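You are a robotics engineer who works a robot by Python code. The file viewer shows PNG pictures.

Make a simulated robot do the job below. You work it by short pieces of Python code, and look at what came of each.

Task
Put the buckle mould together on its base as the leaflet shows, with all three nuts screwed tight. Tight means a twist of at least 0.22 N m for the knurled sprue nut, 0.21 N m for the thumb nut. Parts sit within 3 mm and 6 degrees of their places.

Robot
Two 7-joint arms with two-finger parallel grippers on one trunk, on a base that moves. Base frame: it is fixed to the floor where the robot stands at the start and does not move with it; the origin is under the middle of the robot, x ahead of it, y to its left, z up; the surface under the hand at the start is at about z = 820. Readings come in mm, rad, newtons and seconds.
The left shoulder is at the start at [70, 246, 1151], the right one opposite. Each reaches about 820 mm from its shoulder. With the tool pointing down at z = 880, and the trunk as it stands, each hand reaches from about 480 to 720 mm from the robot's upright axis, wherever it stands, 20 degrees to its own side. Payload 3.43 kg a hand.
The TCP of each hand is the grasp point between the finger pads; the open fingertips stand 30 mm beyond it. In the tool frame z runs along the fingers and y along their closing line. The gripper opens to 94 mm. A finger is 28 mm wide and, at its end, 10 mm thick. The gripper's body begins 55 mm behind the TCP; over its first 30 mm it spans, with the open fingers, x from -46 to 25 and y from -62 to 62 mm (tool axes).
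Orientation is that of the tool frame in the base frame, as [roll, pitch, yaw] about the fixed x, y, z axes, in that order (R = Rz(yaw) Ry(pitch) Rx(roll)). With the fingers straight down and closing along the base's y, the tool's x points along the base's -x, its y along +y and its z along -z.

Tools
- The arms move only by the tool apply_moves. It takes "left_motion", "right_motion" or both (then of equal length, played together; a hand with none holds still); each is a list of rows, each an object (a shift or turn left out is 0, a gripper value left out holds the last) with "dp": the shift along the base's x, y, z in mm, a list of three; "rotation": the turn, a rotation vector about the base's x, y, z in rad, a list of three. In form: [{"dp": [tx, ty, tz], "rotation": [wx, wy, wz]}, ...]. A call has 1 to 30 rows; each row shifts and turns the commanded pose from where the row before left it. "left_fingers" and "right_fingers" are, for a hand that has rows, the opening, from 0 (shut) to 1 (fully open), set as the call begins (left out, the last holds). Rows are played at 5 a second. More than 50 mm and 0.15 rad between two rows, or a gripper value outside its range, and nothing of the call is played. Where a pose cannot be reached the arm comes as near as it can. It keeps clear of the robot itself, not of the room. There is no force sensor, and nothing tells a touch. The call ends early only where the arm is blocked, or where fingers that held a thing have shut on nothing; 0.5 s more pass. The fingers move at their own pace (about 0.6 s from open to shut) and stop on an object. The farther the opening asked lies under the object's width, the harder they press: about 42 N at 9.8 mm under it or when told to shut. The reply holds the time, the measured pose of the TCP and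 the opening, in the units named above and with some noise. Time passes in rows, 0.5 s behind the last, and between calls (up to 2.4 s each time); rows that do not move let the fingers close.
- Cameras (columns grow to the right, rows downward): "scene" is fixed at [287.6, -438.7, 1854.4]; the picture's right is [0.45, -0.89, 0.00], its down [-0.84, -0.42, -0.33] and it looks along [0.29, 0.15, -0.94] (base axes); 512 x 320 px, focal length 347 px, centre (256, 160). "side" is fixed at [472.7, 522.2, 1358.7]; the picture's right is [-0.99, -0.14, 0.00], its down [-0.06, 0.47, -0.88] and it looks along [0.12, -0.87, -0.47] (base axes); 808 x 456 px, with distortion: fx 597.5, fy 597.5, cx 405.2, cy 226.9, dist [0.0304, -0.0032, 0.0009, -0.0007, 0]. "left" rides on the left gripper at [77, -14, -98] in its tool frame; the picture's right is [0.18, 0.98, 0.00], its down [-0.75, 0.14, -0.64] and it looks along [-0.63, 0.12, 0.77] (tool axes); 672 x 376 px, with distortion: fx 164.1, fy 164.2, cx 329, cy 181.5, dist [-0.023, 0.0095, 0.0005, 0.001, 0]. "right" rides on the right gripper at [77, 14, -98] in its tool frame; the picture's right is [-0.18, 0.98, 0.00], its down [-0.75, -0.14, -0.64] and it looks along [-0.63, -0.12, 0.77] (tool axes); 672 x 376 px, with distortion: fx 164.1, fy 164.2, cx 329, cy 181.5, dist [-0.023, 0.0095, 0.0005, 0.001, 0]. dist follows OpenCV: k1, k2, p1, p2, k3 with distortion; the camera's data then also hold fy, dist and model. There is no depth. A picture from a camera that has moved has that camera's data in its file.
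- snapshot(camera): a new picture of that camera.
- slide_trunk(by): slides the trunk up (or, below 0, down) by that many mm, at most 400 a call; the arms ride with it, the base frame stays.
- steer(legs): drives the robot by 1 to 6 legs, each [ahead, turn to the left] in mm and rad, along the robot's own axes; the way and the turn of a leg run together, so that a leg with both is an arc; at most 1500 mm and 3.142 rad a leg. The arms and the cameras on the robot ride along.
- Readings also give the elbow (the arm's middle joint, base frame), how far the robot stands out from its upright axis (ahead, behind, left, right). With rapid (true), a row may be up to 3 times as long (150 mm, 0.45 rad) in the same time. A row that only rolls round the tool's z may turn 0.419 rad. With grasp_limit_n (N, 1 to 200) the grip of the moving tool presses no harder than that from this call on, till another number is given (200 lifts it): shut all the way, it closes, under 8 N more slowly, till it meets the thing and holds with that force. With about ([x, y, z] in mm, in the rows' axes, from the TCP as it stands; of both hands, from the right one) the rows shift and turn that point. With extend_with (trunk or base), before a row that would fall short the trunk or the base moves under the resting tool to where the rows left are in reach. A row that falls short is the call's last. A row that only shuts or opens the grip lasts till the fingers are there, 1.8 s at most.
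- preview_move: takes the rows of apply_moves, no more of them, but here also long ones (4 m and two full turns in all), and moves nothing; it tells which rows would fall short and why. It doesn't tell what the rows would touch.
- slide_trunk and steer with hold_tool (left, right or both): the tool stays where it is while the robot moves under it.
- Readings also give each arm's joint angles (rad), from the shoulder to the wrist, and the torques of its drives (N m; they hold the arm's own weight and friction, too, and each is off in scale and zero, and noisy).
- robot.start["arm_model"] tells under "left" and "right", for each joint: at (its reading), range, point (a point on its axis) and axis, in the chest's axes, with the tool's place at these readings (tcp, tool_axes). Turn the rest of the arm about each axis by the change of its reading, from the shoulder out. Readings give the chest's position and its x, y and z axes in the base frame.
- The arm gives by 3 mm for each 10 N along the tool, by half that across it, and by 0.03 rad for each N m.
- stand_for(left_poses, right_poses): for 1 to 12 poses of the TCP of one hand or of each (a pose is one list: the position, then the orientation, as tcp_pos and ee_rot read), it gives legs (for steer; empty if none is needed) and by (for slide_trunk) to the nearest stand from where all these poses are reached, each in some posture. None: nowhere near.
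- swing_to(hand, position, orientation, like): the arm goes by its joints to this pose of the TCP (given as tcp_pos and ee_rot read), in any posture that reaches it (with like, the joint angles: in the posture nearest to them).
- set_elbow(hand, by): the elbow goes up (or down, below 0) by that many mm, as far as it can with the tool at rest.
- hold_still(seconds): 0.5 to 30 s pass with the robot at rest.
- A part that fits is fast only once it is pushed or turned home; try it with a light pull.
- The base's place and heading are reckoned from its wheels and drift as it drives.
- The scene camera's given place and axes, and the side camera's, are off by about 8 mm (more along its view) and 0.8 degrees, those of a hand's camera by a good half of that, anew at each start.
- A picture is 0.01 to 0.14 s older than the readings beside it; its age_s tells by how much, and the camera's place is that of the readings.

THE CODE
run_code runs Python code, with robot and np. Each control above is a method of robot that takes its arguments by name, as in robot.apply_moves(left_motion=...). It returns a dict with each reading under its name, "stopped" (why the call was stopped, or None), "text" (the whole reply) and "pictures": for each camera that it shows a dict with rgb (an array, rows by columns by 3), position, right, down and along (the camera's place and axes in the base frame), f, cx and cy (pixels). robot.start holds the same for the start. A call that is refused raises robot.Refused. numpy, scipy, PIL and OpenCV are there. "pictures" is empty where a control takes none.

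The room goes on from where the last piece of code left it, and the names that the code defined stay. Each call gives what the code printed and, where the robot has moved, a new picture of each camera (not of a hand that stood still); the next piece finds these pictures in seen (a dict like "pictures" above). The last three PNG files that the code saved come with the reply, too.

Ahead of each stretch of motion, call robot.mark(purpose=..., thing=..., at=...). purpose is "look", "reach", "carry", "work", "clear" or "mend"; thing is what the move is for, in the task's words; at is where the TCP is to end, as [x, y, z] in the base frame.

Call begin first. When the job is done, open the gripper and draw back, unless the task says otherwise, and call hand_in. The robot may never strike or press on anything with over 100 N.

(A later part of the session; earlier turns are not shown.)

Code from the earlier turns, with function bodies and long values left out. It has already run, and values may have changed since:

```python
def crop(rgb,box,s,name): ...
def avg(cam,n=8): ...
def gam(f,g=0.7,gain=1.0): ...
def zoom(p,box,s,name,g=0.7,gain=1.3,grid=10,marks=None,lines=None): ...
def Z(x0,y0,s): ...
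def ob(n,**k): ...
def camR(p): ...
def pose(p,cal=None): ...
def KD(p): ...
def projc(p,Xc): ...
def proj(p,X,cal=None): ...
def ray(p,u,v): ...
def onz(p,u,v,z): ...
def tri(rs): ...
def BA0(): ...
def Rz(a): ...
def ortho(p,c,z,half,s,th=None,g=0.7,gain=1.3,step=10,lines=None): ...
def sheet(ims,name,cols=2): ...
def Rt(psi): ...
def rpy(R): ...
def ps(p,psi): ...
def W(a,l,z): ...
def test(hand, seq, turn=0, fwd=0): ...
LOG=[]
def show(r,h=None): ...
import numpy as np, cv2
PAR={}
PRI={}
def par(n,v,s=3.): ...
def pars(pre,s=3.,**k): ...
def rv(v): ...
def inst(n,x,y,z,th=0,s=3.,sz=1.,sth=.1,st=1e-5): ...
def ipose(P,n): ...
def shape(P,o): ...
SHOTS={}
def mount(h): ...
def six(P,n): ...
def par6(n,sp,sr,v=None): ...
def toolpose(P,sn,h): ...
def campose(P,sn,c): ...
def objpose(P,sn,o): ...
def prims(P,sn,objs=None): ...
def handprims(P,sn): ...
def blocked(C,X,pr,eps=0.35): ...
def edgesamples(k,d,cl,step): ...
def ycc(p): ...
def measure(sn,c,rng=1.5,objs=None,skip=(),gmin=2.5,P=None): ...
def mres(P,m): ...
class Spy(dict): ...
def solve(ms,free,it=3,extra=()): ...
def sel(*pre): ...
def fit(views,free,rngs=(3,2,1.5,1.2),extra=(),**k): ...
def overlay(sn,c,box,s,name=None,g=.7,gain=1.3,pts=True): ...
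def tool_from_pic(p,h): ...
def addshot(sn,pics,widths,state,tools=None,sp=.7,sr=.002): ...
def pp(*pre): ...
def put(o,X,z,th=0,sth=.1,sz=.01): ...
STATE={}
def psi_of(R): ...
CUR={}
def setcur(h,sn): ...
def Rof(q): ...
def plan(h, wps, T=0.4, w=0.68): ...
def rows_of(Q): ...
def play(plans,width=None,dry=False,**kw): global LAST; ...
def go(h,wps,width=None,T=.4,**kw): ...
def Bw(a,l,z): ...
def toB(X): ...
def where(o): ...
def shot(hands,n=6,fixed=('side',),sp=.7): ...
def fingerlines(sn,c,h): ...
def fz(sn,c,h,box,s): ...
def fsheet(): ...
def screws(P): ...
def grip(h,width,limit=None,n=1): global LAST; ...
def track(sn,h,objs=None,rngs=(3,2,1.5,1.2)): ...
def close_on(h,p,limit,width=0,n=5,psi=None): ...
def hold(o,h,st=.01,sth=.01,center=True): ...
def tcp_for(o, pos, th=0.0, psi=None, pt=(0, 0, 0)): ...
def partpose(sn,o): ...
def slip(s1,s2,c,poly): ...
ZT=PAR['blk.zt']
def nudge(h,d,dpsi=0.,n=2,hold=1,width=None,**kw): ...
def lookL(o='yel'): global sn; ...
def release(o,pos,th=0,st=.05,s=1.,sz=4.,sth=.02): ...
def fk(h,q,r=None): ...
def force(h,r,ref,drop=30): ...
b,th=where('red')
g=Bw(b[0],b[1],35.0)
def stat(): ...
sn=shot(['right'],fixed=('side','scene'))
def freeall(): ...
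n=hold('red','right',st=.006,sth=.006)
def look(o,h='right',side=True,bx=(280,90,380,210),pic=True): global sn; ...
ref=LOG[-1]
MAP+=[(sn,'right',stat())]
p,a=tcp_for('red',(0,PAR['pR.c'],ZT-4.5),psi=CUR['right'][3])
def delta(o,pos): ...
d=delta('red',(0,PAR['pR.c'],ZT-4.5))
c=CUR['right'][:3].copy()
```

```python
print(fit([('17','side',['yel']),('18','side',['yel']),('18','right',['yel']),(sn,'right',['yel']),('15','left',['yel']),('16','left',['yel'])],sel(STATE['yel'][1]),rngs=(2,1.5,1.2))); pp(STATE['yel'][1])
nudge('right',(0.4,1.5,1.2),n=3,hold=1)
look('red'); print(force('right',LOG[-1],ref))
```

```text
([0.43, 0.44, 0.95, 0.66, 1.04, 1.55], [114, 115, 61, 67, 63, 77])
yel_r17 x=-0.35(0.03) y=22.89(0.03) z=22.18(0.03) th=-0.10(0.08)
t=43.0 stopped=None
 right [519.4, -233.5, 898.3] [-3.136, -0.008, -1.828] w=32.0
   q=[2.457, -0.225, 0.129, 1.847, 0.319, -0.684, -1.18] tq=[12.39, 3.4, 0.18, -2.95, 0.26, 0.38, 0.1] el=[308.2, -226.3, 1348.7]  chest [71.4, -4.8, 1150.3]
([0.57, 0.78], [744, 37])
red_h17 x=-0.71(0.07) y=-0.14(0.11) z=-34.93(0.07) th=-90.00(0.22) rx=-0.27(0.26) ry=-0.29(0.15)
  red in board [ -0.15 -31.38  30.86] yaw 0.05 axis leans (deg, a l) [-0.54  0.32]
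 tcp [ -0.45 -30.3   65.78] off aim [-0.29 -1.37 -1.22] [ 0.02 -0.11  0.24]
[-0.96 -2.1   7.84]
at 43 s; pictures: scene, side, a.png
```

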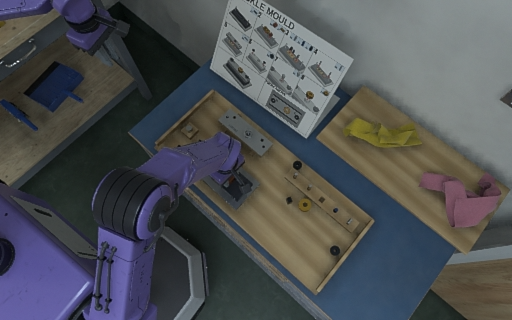

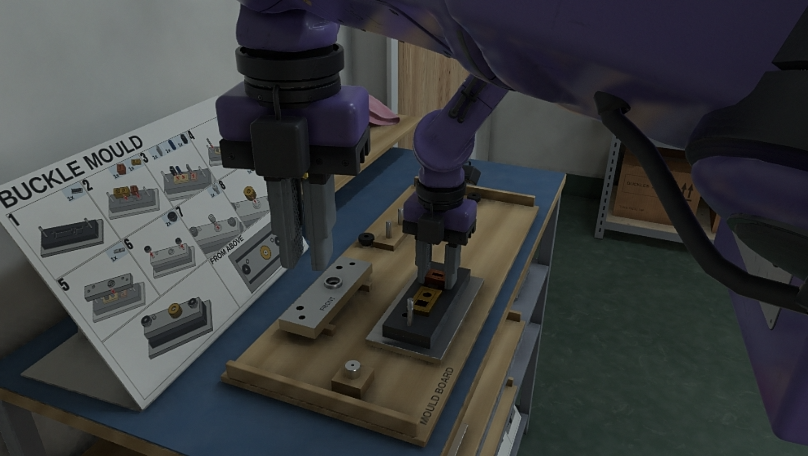

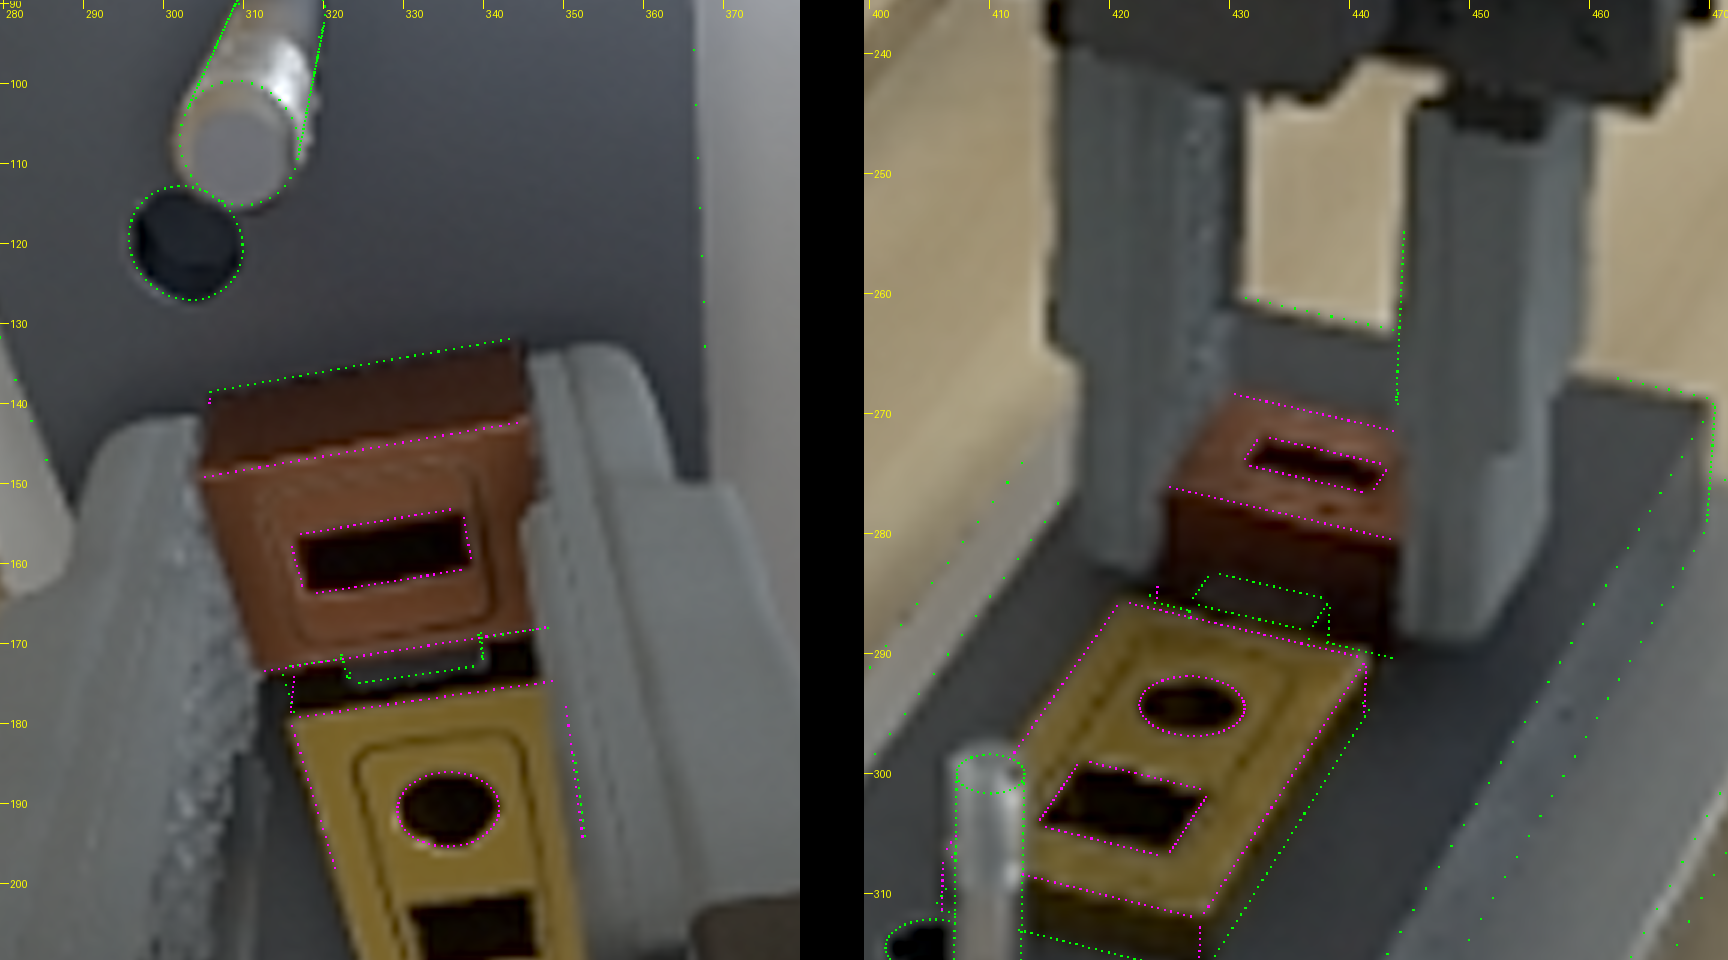

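```python
ny=STATE['yel'][1]; PRI[ny+'.z']=(22.3,.01)
noy=[o for o in stat() if o!='yel']
for s,h in [('11','left'),('12','left'),('15','left'),('16','left'),('18','right'),('19','right'),('20','right')]:
    fit([(s,h,noy)],sel('T'+s+h),rngs=(1.5,1.2))
for v in [[('17','side',['yel']),('18','side',['yel'])],[('15','left',['yel']),('16','left',['yel'])],[('18','right',['yel']),('20','right',['yel'])]]:
    print(fit(v,sel(ny),rngs=(1.5,1.2,1.2))); pp(ny)
print(fit([('11','left',['yel']),('11','side',['yel'])],sel('yel_h5'),rngs=(1.5,1.2))); partpose('11','yel')
print(fit([('12','left',['yel']),('12','side',['yel'])],sel('yel_r11'),rngs=(1.5,1.2))); partpose('12','yel')
sheet([overlay('8','left',(305,55,375,125),12,g=.8,gain=2),overlay('0','side',(410,268,460,305),20,g=.6,gain=2.5)],'a.png')
sheet([overlay('18','right',(295,115,360,150),14,g=.7,gain=3,pts=False),overlay('17','right',(295,125,360,180),14,g=.8,gain=2,pts=False)],'b.png')
```

```text
([0.45, 0.44], [114, 115])
yel_r17 x=-0.45(0.03) y=23.03(0.06) z=22.30(0.01) th=0.07(0.12)
([0.64, 0.7], [62, 75])
yel_r17 x=-0.32(0.08) y=22.07(0.03) z=22.30(0.01) th=-0.26(0.19)
([0.76, 0.83], [62, 68])
yel_r17 x=-0.23(0.05) y=22.62(0.05) z=22.30(0.01) th=-0.20(0.20)
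([0.49, 0.78], [156, 83])
  yel in board [-0.56 21.36 30.74] yaw -0.07 axis leans (deg, a l) [-0.1  -0.29]
([0.51, 0.86], [213, 91])
  yel in board [-0.38 20.67 26.43] yaw -0.37 axis leans (deg, a l) [-0.05  8.46]
at 43 s; pictures: a.png, b.png
```

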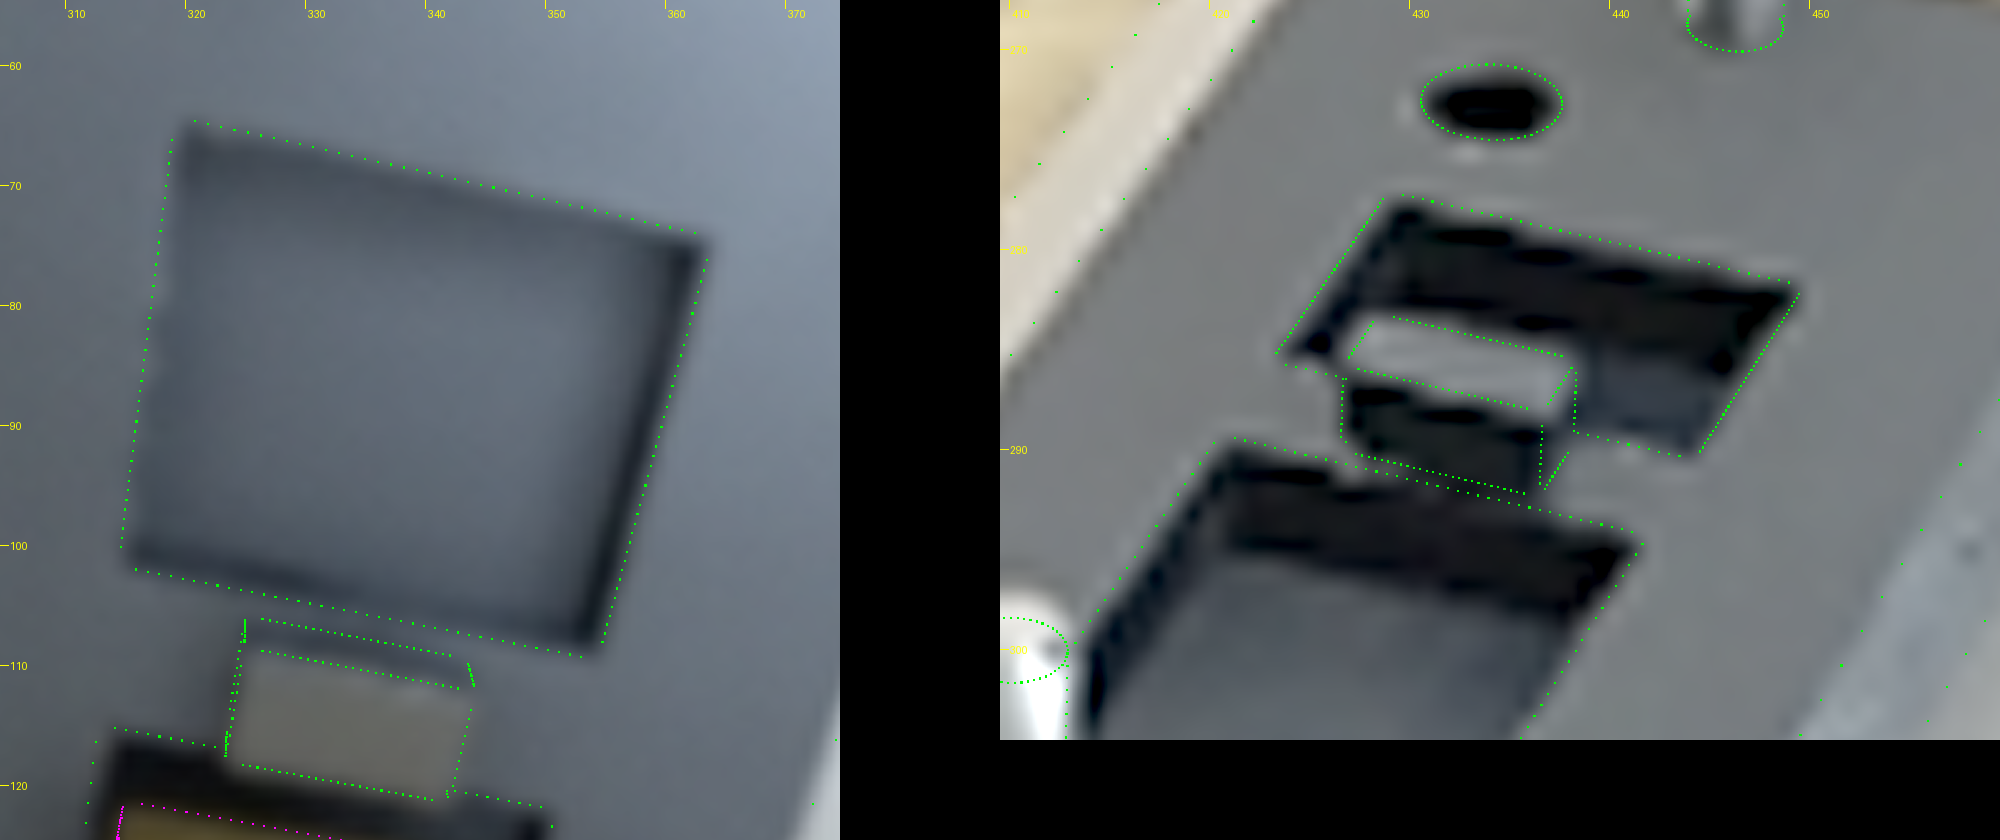

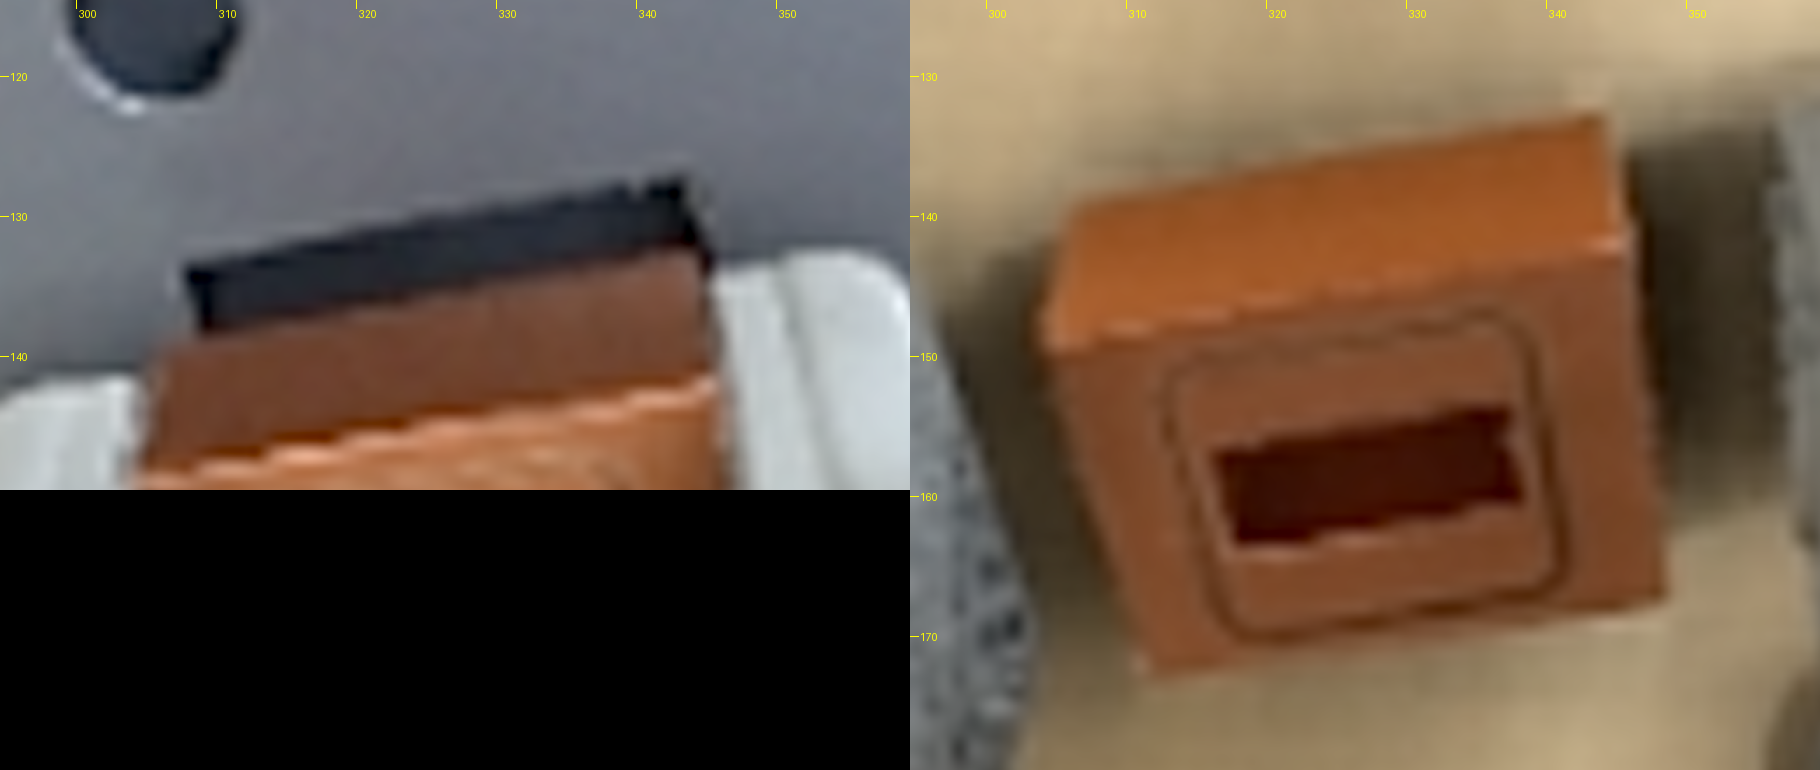

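```python
print(fit([('17','side',['yel']),('18','right',['yel']),('20','right',['yel']),('15','left',['yel']),('16','left',['yel'])],sel(ny),rngs=(1.5,1.2))); pp(ny)
nudge('right',(-0.2,1.3,0.7),n=3,hold=1)
look('red'); print(force('right',LOG[-1],ref))
```

```text
([0.71, 0.97, 0.81, 0.99, 0.92], [116, 59, 67, 64, 72])
yel_r17 x=-0.38(0.03) y=22.25(0.03) z=22.29(0.01) th=0.07(0.10)
t=43.9 stopped=None
 right [521.6, -232.8, 897.3] [-3.133, -0.007, -1.829] w=32.0
   q=[2.452, -0.229, 0.131, 1.848, 0.318, -0.67, -1.18] tq=[16.68, 4.65, 0.74, -3.74, 0.55, 0.11, 0.13] el=[312.9, -226.2, 1349.0]  chest [72.4, -6.9, 1150.3]
([0.61, 0.67], [715, 36])
red_h17 x=-0.79(0.07) y=0.06(0.11) z=-34.82(0.07) th=-89.95(0.22) rx=0.17(0.27) ry=-0.34(0.15)
  red in board [  0.23 -30.31  27.58] yaw 0.11 axis leans (deg, a l) [-0.36  0.2 ]
 tcp [ -0.02 -29.19  62.39] off aim [ 0.63 -0.19 -4.09] [ 0.01 -0.   -0.27]
[ 1.72 -3.47 -2.91]
at 44 s; pictures: scene, right, side, a.png
```

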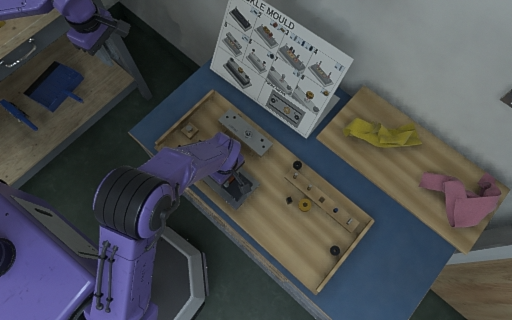

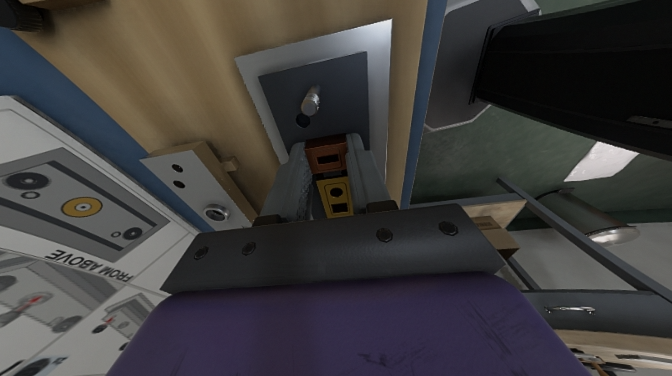

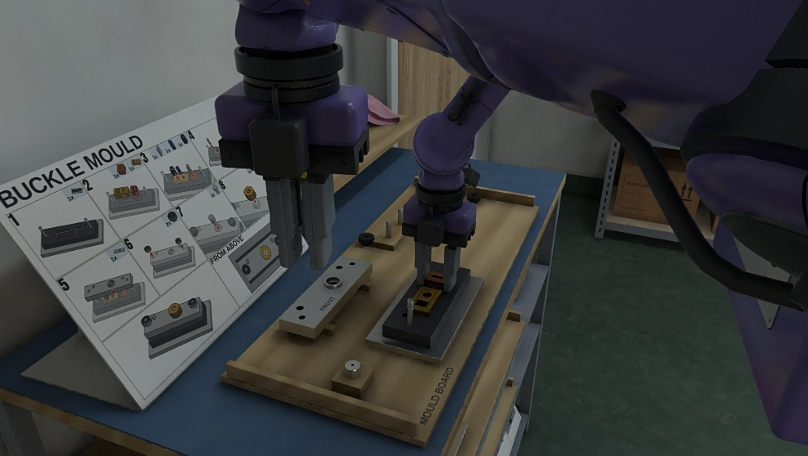

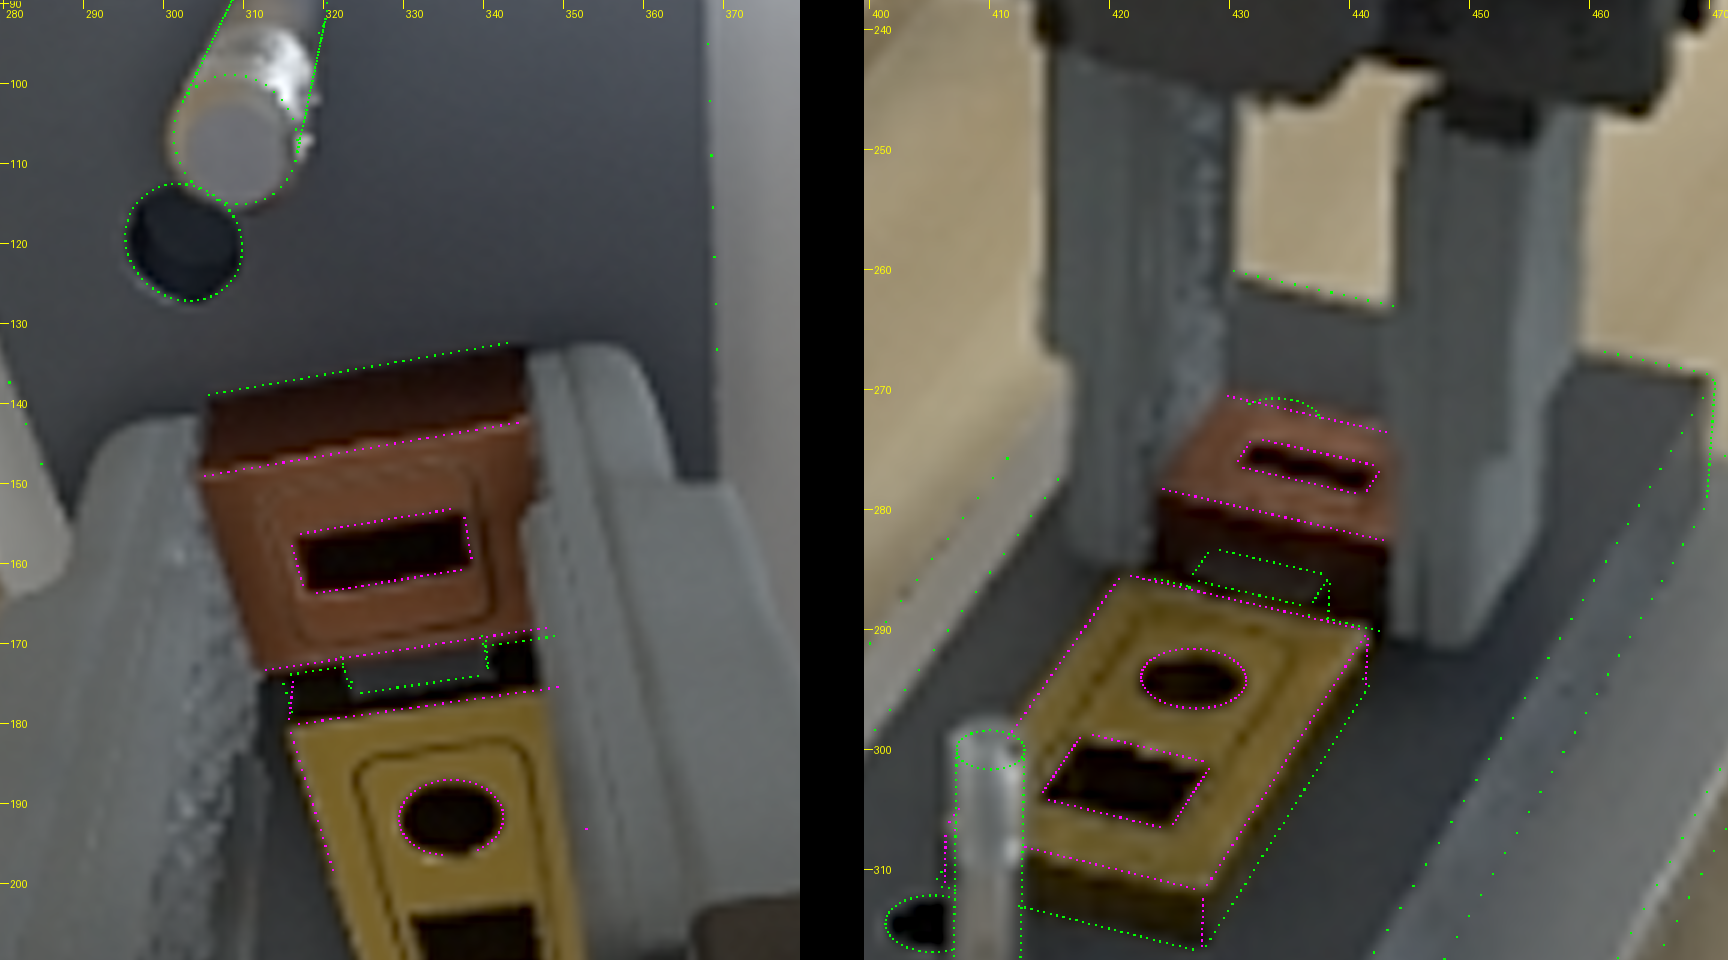

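```python
nudge('right',(0,-1.8,0.3),n=1,hold=1,width=38)
nr=release('red',(0,-30.7,22.3),st=.02,sz=3)
sn=shot(['right']); track(sn,'right',[o for o in stat() if o!='red'])
print(fit([(sn,'right',['red']),(sn,'side',['red'])],sel(nr))); pp(nr); print(force('right',LOG[-1],ref))
sheet([overlay(sn,'right',(280,90,380,210),8),overlay(sn,'side',(400,240,472,320),12)],'a.png')
```

```text
t=44.6 stopped=None
 right [519.7, -233.3, 895.9] [-3.141, -0.003, -1.826] w=37.6
   q=[2.452, -0.216, 0.131, 1.85, 0.318, -0.675, -1.185] tq=[15.58, 5.35, -0.33, -3.22, 0.05, -0.01, 0.07] el=[309.2, -227.5, 1353.9]  chest [72.5, -6.4, 1150.4]
track ([0.56], [719])
T22right 0=1.07(0.02) 1=1.17(0.02) 2=0.38(0.04) 3=-0.03(0.02) 4=-0.02(0.02) 5=-0.00(0.01)
 off from aim [-0.02  1.53  0.69] deg [0.02 0.41 0.25]  in board [ -0.43 -29.52  63.38] psi 90.08338022850232 tilt [-0.25 -0.12]
([0.74, 0.88], [114, 53])
red_r21 x=-0.11(0.09) y=-30.29(0.10) z=22.02(0.06) th=0.16(0.18) rx=1.52(0.26) ry=0.52(0.32)
[ 0.93 -0.31 -0.66]
at 45 s; pictures: scene, right, side, a.png
```

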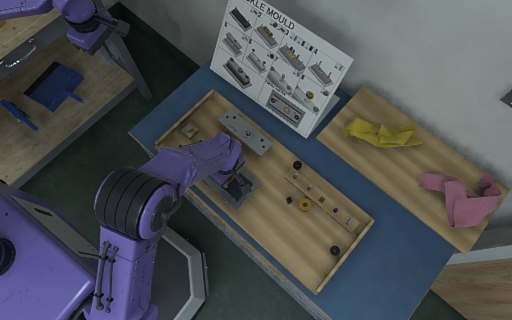

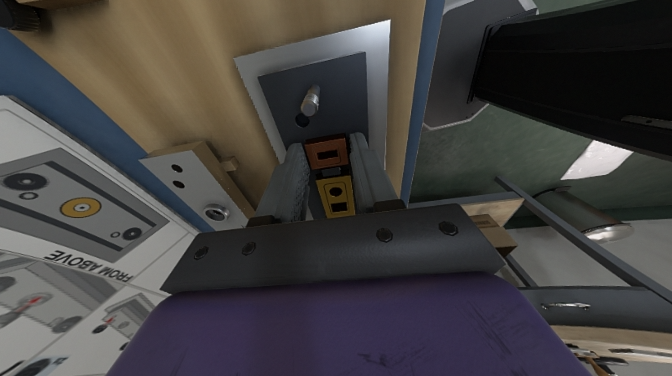

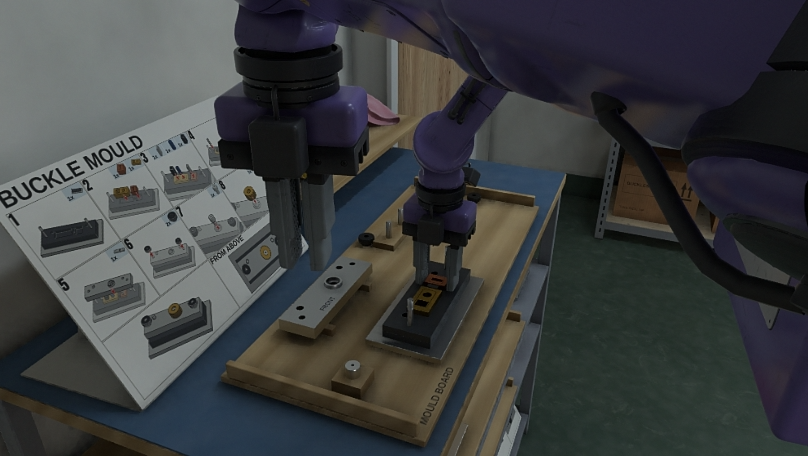

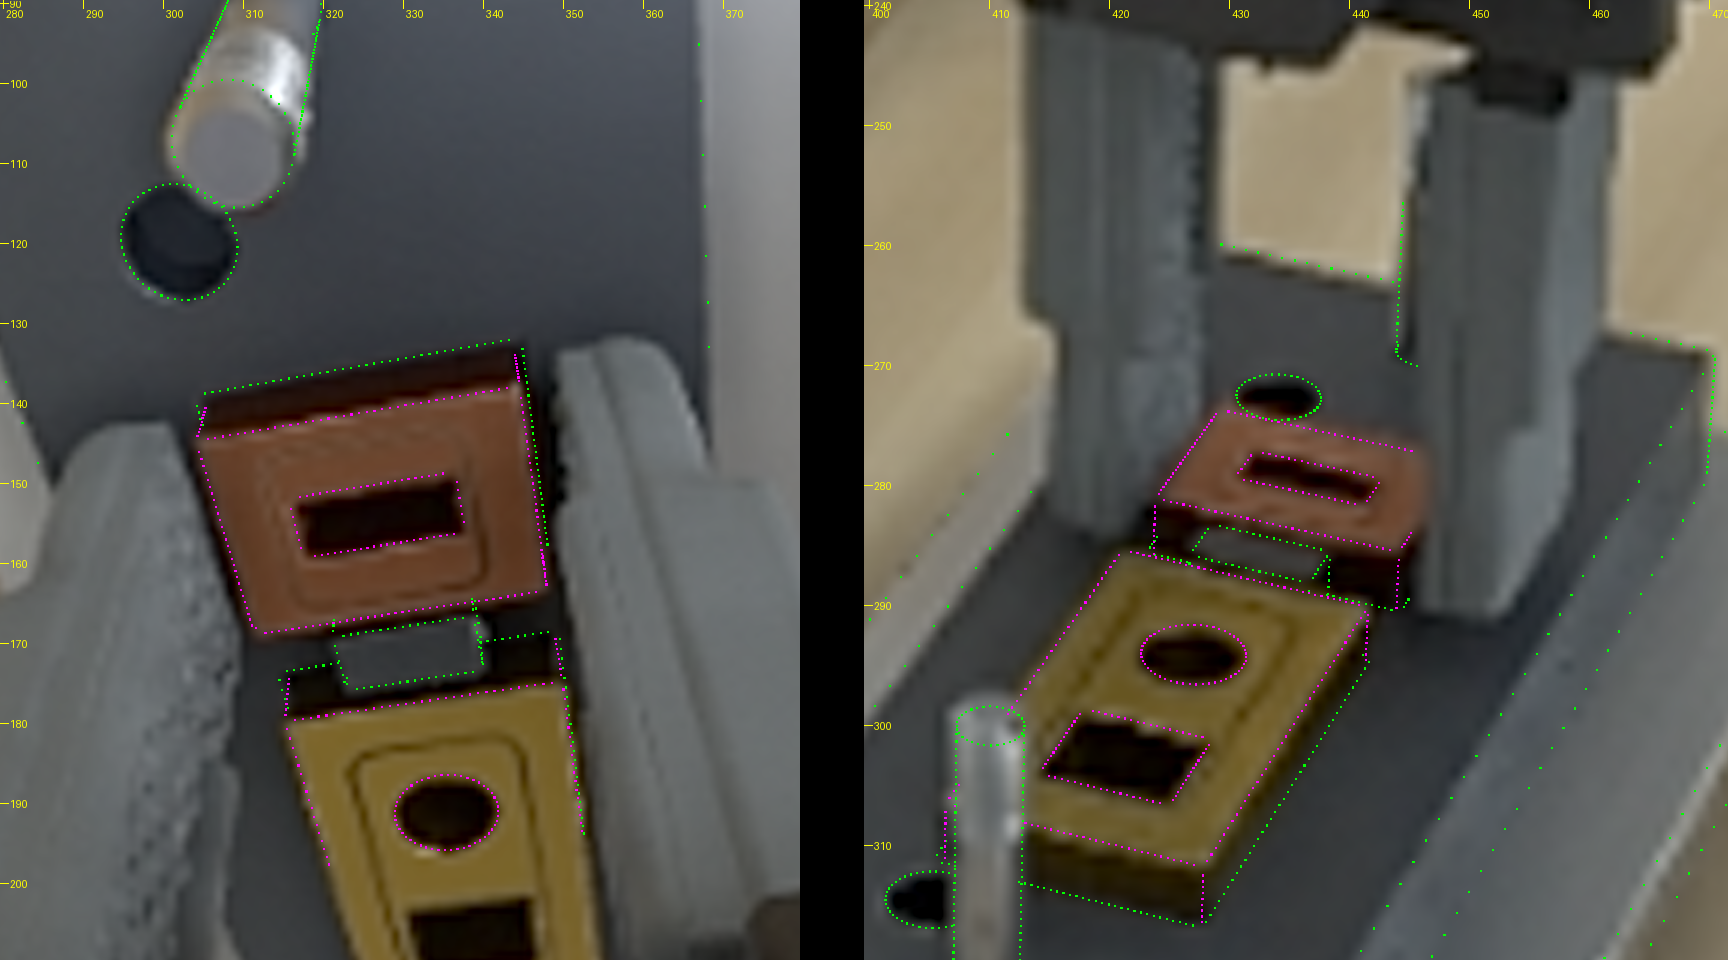

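```python
ref=LOG[-1]; s22=sn
robot.mark(purpose='work',thing='red insert (press home, light pull)',at=list(CUR['right'][:3]))
grip('right',0,200)
nudge('right',(0,0,-6.5),n=3,hold=0); print(force('right',LOG[-1],ref))
s_p=shot(['right']); keepc=CUR['right'].copy(); track(s_p,'right',[o for o in stat() if o!='red']); CUR['right']=keepc
nudge('right',(0,0,8.0),n=3,hold=0); print(force('right',LOG[-1],ref))
nr=release('red',(0,-30.5,22.3),st=.003,sz=3)
sn=shot(['right']); track(sn,'right',[o for o in stat() if o!='red'])
print(fit([(sn,'right',['red']),(sn,'side',['red'])],sel(nr))); pp(nr)
sheet([overlay(s,'side',(410,255,460,305),12,pts=False) for s in(s22,s_p,sn)]+[overlay(s,'right',(300,125,355,180),11,pts=False) for s in(s22,s_p,sn)],'a.png',3)
```

```text
t=45.2 stopped=None
 right [519.6, -233.4, 895.8] [-3.141, -0.003, -1.826] w=31.6
   q=[2.452, -0.216, 0.131, 1.848, 0.318, -0.675, -1.185] tq=[15.51, 5.29, -0.4, -3.35, -0.03, 0.02, 0.1] el=[309.2, -227.5, 1353.9]  chest [72.7, -6.1, 1150.2]
t=46.1 stopped=None
 right [519.6, -233.4, 895.8] [-3.141, -0.003, -1.826] w=31.8
   q=[2.447, -0.216, 0.129, 1.843, 0.318, -0.677, -1.185] tq=[8.41, 3.75, 0.26, -1.52, 0.12, 0.1, 0.16] el=[309.2, -228.3, 1348.0]  chest [69.6, -4.6, 1151.3]
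[-1.28 -0.92 15.61]
track ([0.53], [666])
T23right 0=1.06(0.02) 1=1.02(0.02) 2=0.27(0.04) 3=-0.12(0.02) 4=-0.01(0.02) 5=-0.02(0.01)
 off from aim [-0.04 -0.24  6.36] deg [-0.04 -0.13 -0.02]  in board [ -0.41 -29.76  63.24] psi 90.04780773323121 tilt [-0.38 -0.14]
t=47.1 stopped=None
 right [519.9, -233.4, 898.8] [-3.141, -0.003, -1.826] w=31.8
   q=[2.457, -0.216, 0.134, 1.852, 0.316, -0.679, -1.18] tq=[16.36, 3.88, 0.22, -3.47, 0.21, -0.02, 0.13] el=[308.0, -229.7, 1349.6]  chest [71.6, -5.2, 1150.2]
[ 0.58 -1.22 -1.53]
track ([0.56], [686])
T24right 0=1.32(0.02) 1=1.49(0.02) 2=0.41(0.04) 3=-0.06(0.02) 4=-0.10(0.02) 5=-0.08(0.01)
 off from aim [-0.1   0.16 -0.52] deg [-0.02 -0.02  0.02]  in board [ -0.57 -29.38  64.36] psi 90.05971003644208 tilt [-0.27 -0.1 ]
([1.0, 0.55], [69, 36])
red_r23 x=-0.51(0.10) y=-30.25(0.06) z=23.07(0.06) th=0.13(0.27) rx=0.17(0.15) ry=-0.04(0.16)
at 47 s; pictures: scene, right, side, a.png
```

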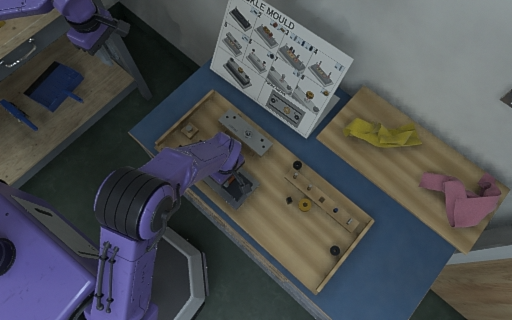

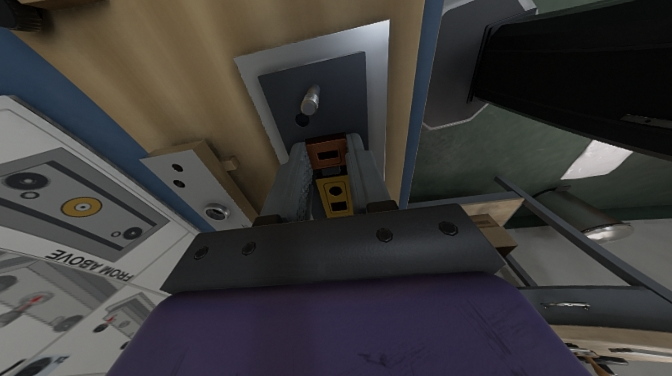

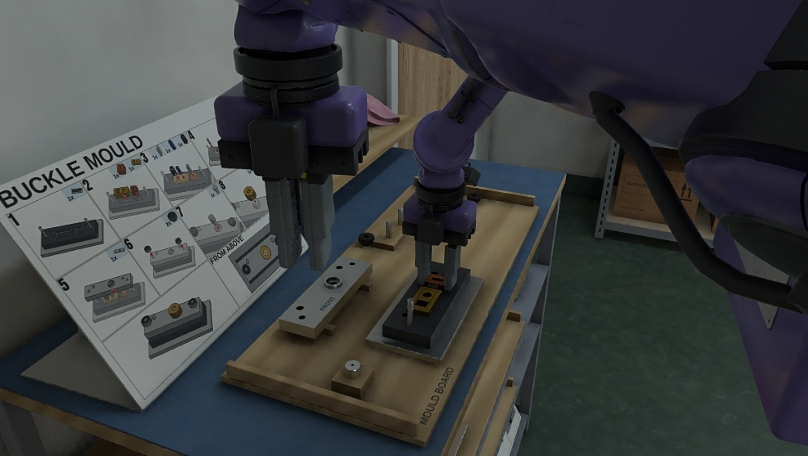

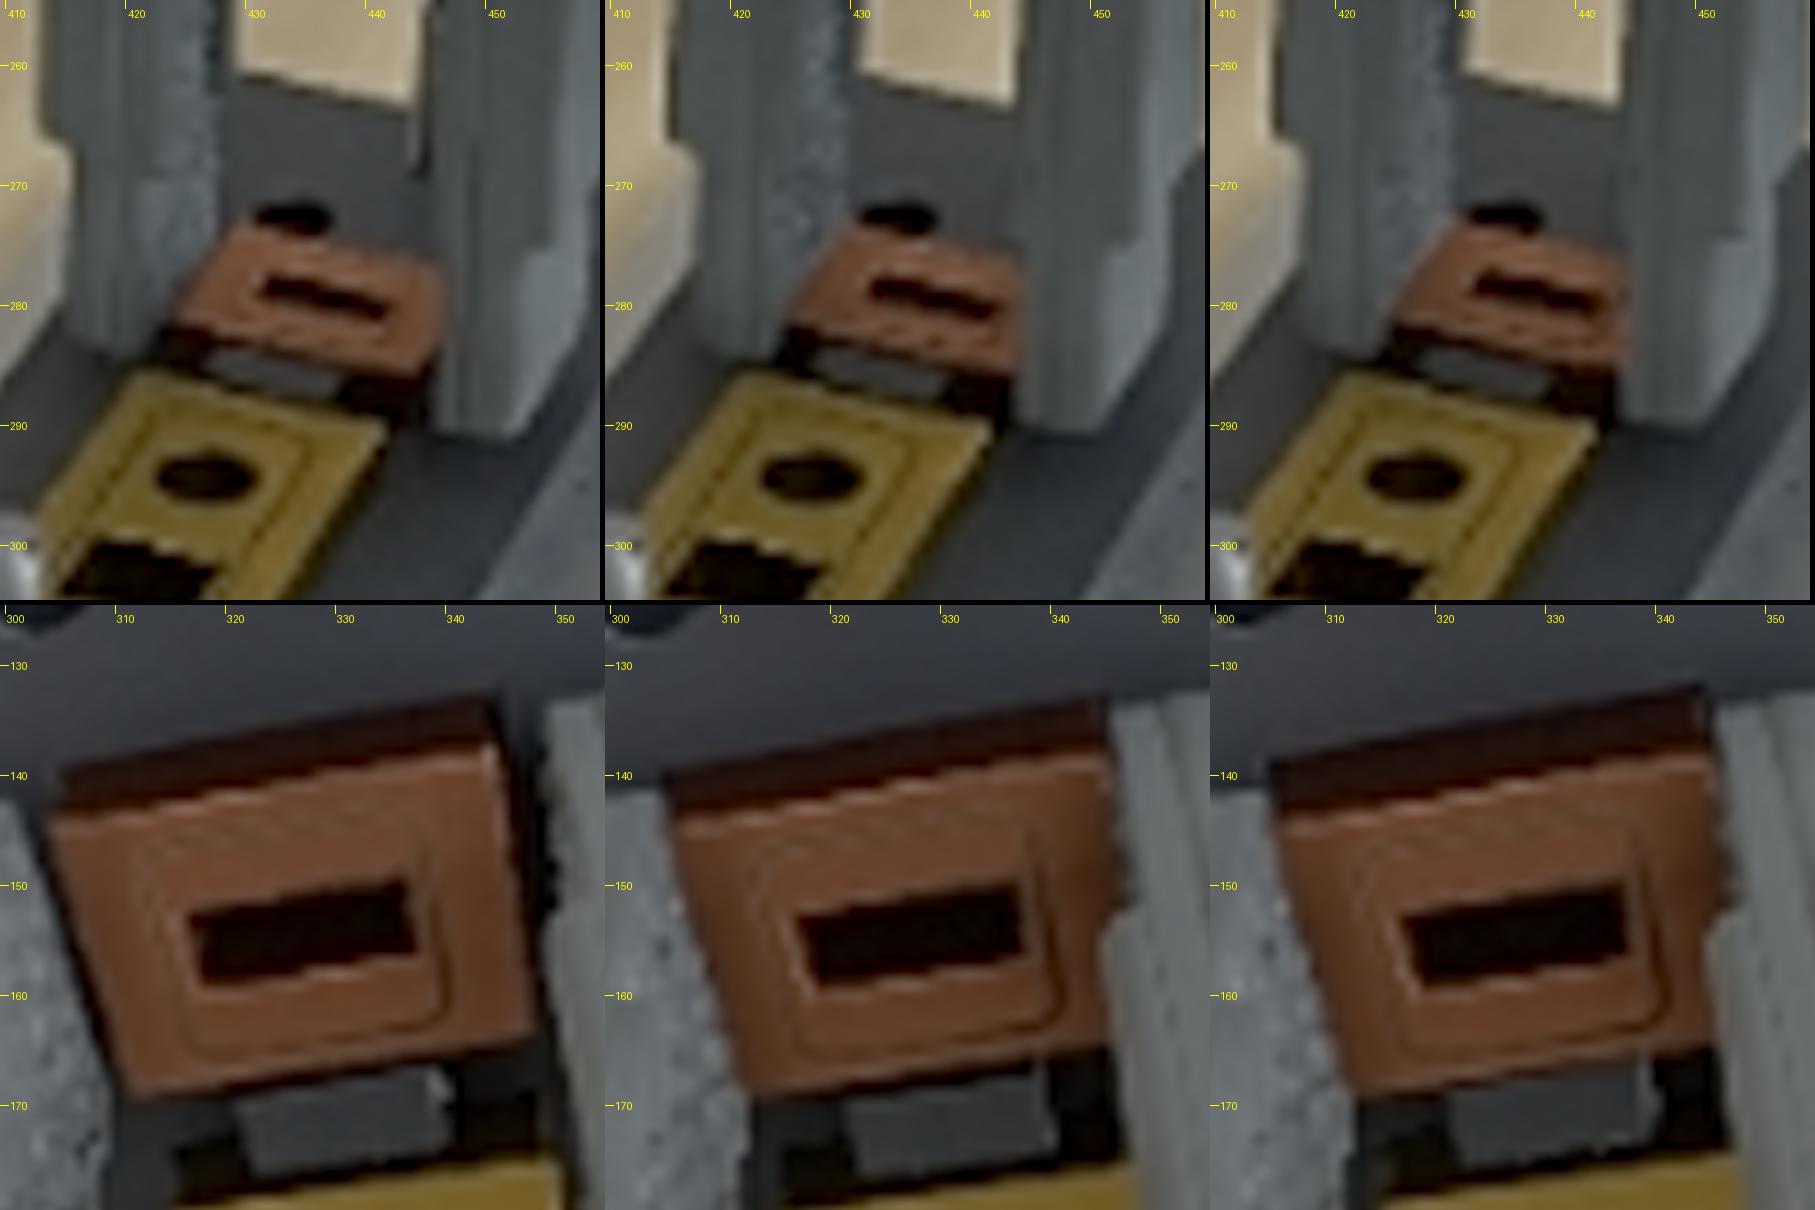

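```python
nudge('right',(0.2,0,-2.5),n=1,hold=0)
robot.mark(purpose='clear',thing='red insert',at=list(Bw(0,-30,112)))
grip('right',40)
b,th=where('black'); g=Bw(b[0],b[1],45.3); a=PAR['B.th']+th
robot.mark(purpose='reach',thing='black square core',at=list(g))
go('right',[(Bw(0,-30,85),None,70),(Bw(10,-40,114),CUR['right'][3]-.03,110),(Bw(45,-125,112),a+.2,150),(Bw(b[0],b[1],85),a,150),(g+[0,0,19],a,70)])
nr=release('red',(-.3,-30.4,22.3),st=1e-5,sz=.01)
sn=shot(['right'],fixed=('side','scene')); track(sn,'right')
print(fit([(sn,'side',['red'])],sel(nr))); pp(nr)
sheet([overlay(sn,'right',(270,70,390,190),8),overlay(sn,'side',(395,205,470,320),9)],'a.png')
```

```text
t=47.5 stopped=None
 right [519.6, -233.3, 897.4] [-3.141, -0.003, -1.826] w=31.8
   q=[2.452, -0.216, 0.133, 1.848, 0.316, -0.677, -1.182] tq=[14.53, 5.14, -0.09, -3.38, 0.01, 0.08, 0.05] el=[310.1, -228.3, 1348.2]  chest [71.3, -4.8, 1150.4]
t=48.0 stopped=None
 right [520.4, -231.9, 895.9] [-3.141, -0.003, -1.826] w=39.6
   q=[2.449, -0.216, 0.133, 1.848, 0.314, -0.674, -1.182] tq=[15.48, 4.09, -0.26, -3.27, 0.02, 0.02, 0.09] el=[311.3, -229.5, 1349.9]  chest [71.5, -4.8, 1150.3]
t=51.1 stopped=None
 right [543.9, -420.9, 898.2] [-3.141, 0.003, -2.319] w=39.6
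   q=[2.311, 0.061, -0.188, 1.611, 0.37, -0.822, -1.063] tq=[17.57, -2.1, -0.29, -3.65, -0.08, 0.08, 0.05] el=[324.1, -321.9, 1321.5]  chest [71.4, -4.9, 1150.7]
track ([0.67], [527])
T25right 0=0.74(0.04) 1=0.58(0.03) 2=1.94(0.03) 3=-0.00(0.02) 4=0.00(0.03) 5=0.03(0.01)
 off from aim [-1.02 -0.93  1.42] deg [ 0.05  0.07 -0.01]  in board [  71.24 -205.62   65.72] psi 61.985491026694504 tilt [ 0.07 -0.01]
([0.4], [67])
red_r24 x=-0.66(0.08) y=-30.15(0.12) z=22.30(0.01) th=0.25(0.47)
at 51 s; pictures: scene, right, side, a.png
```

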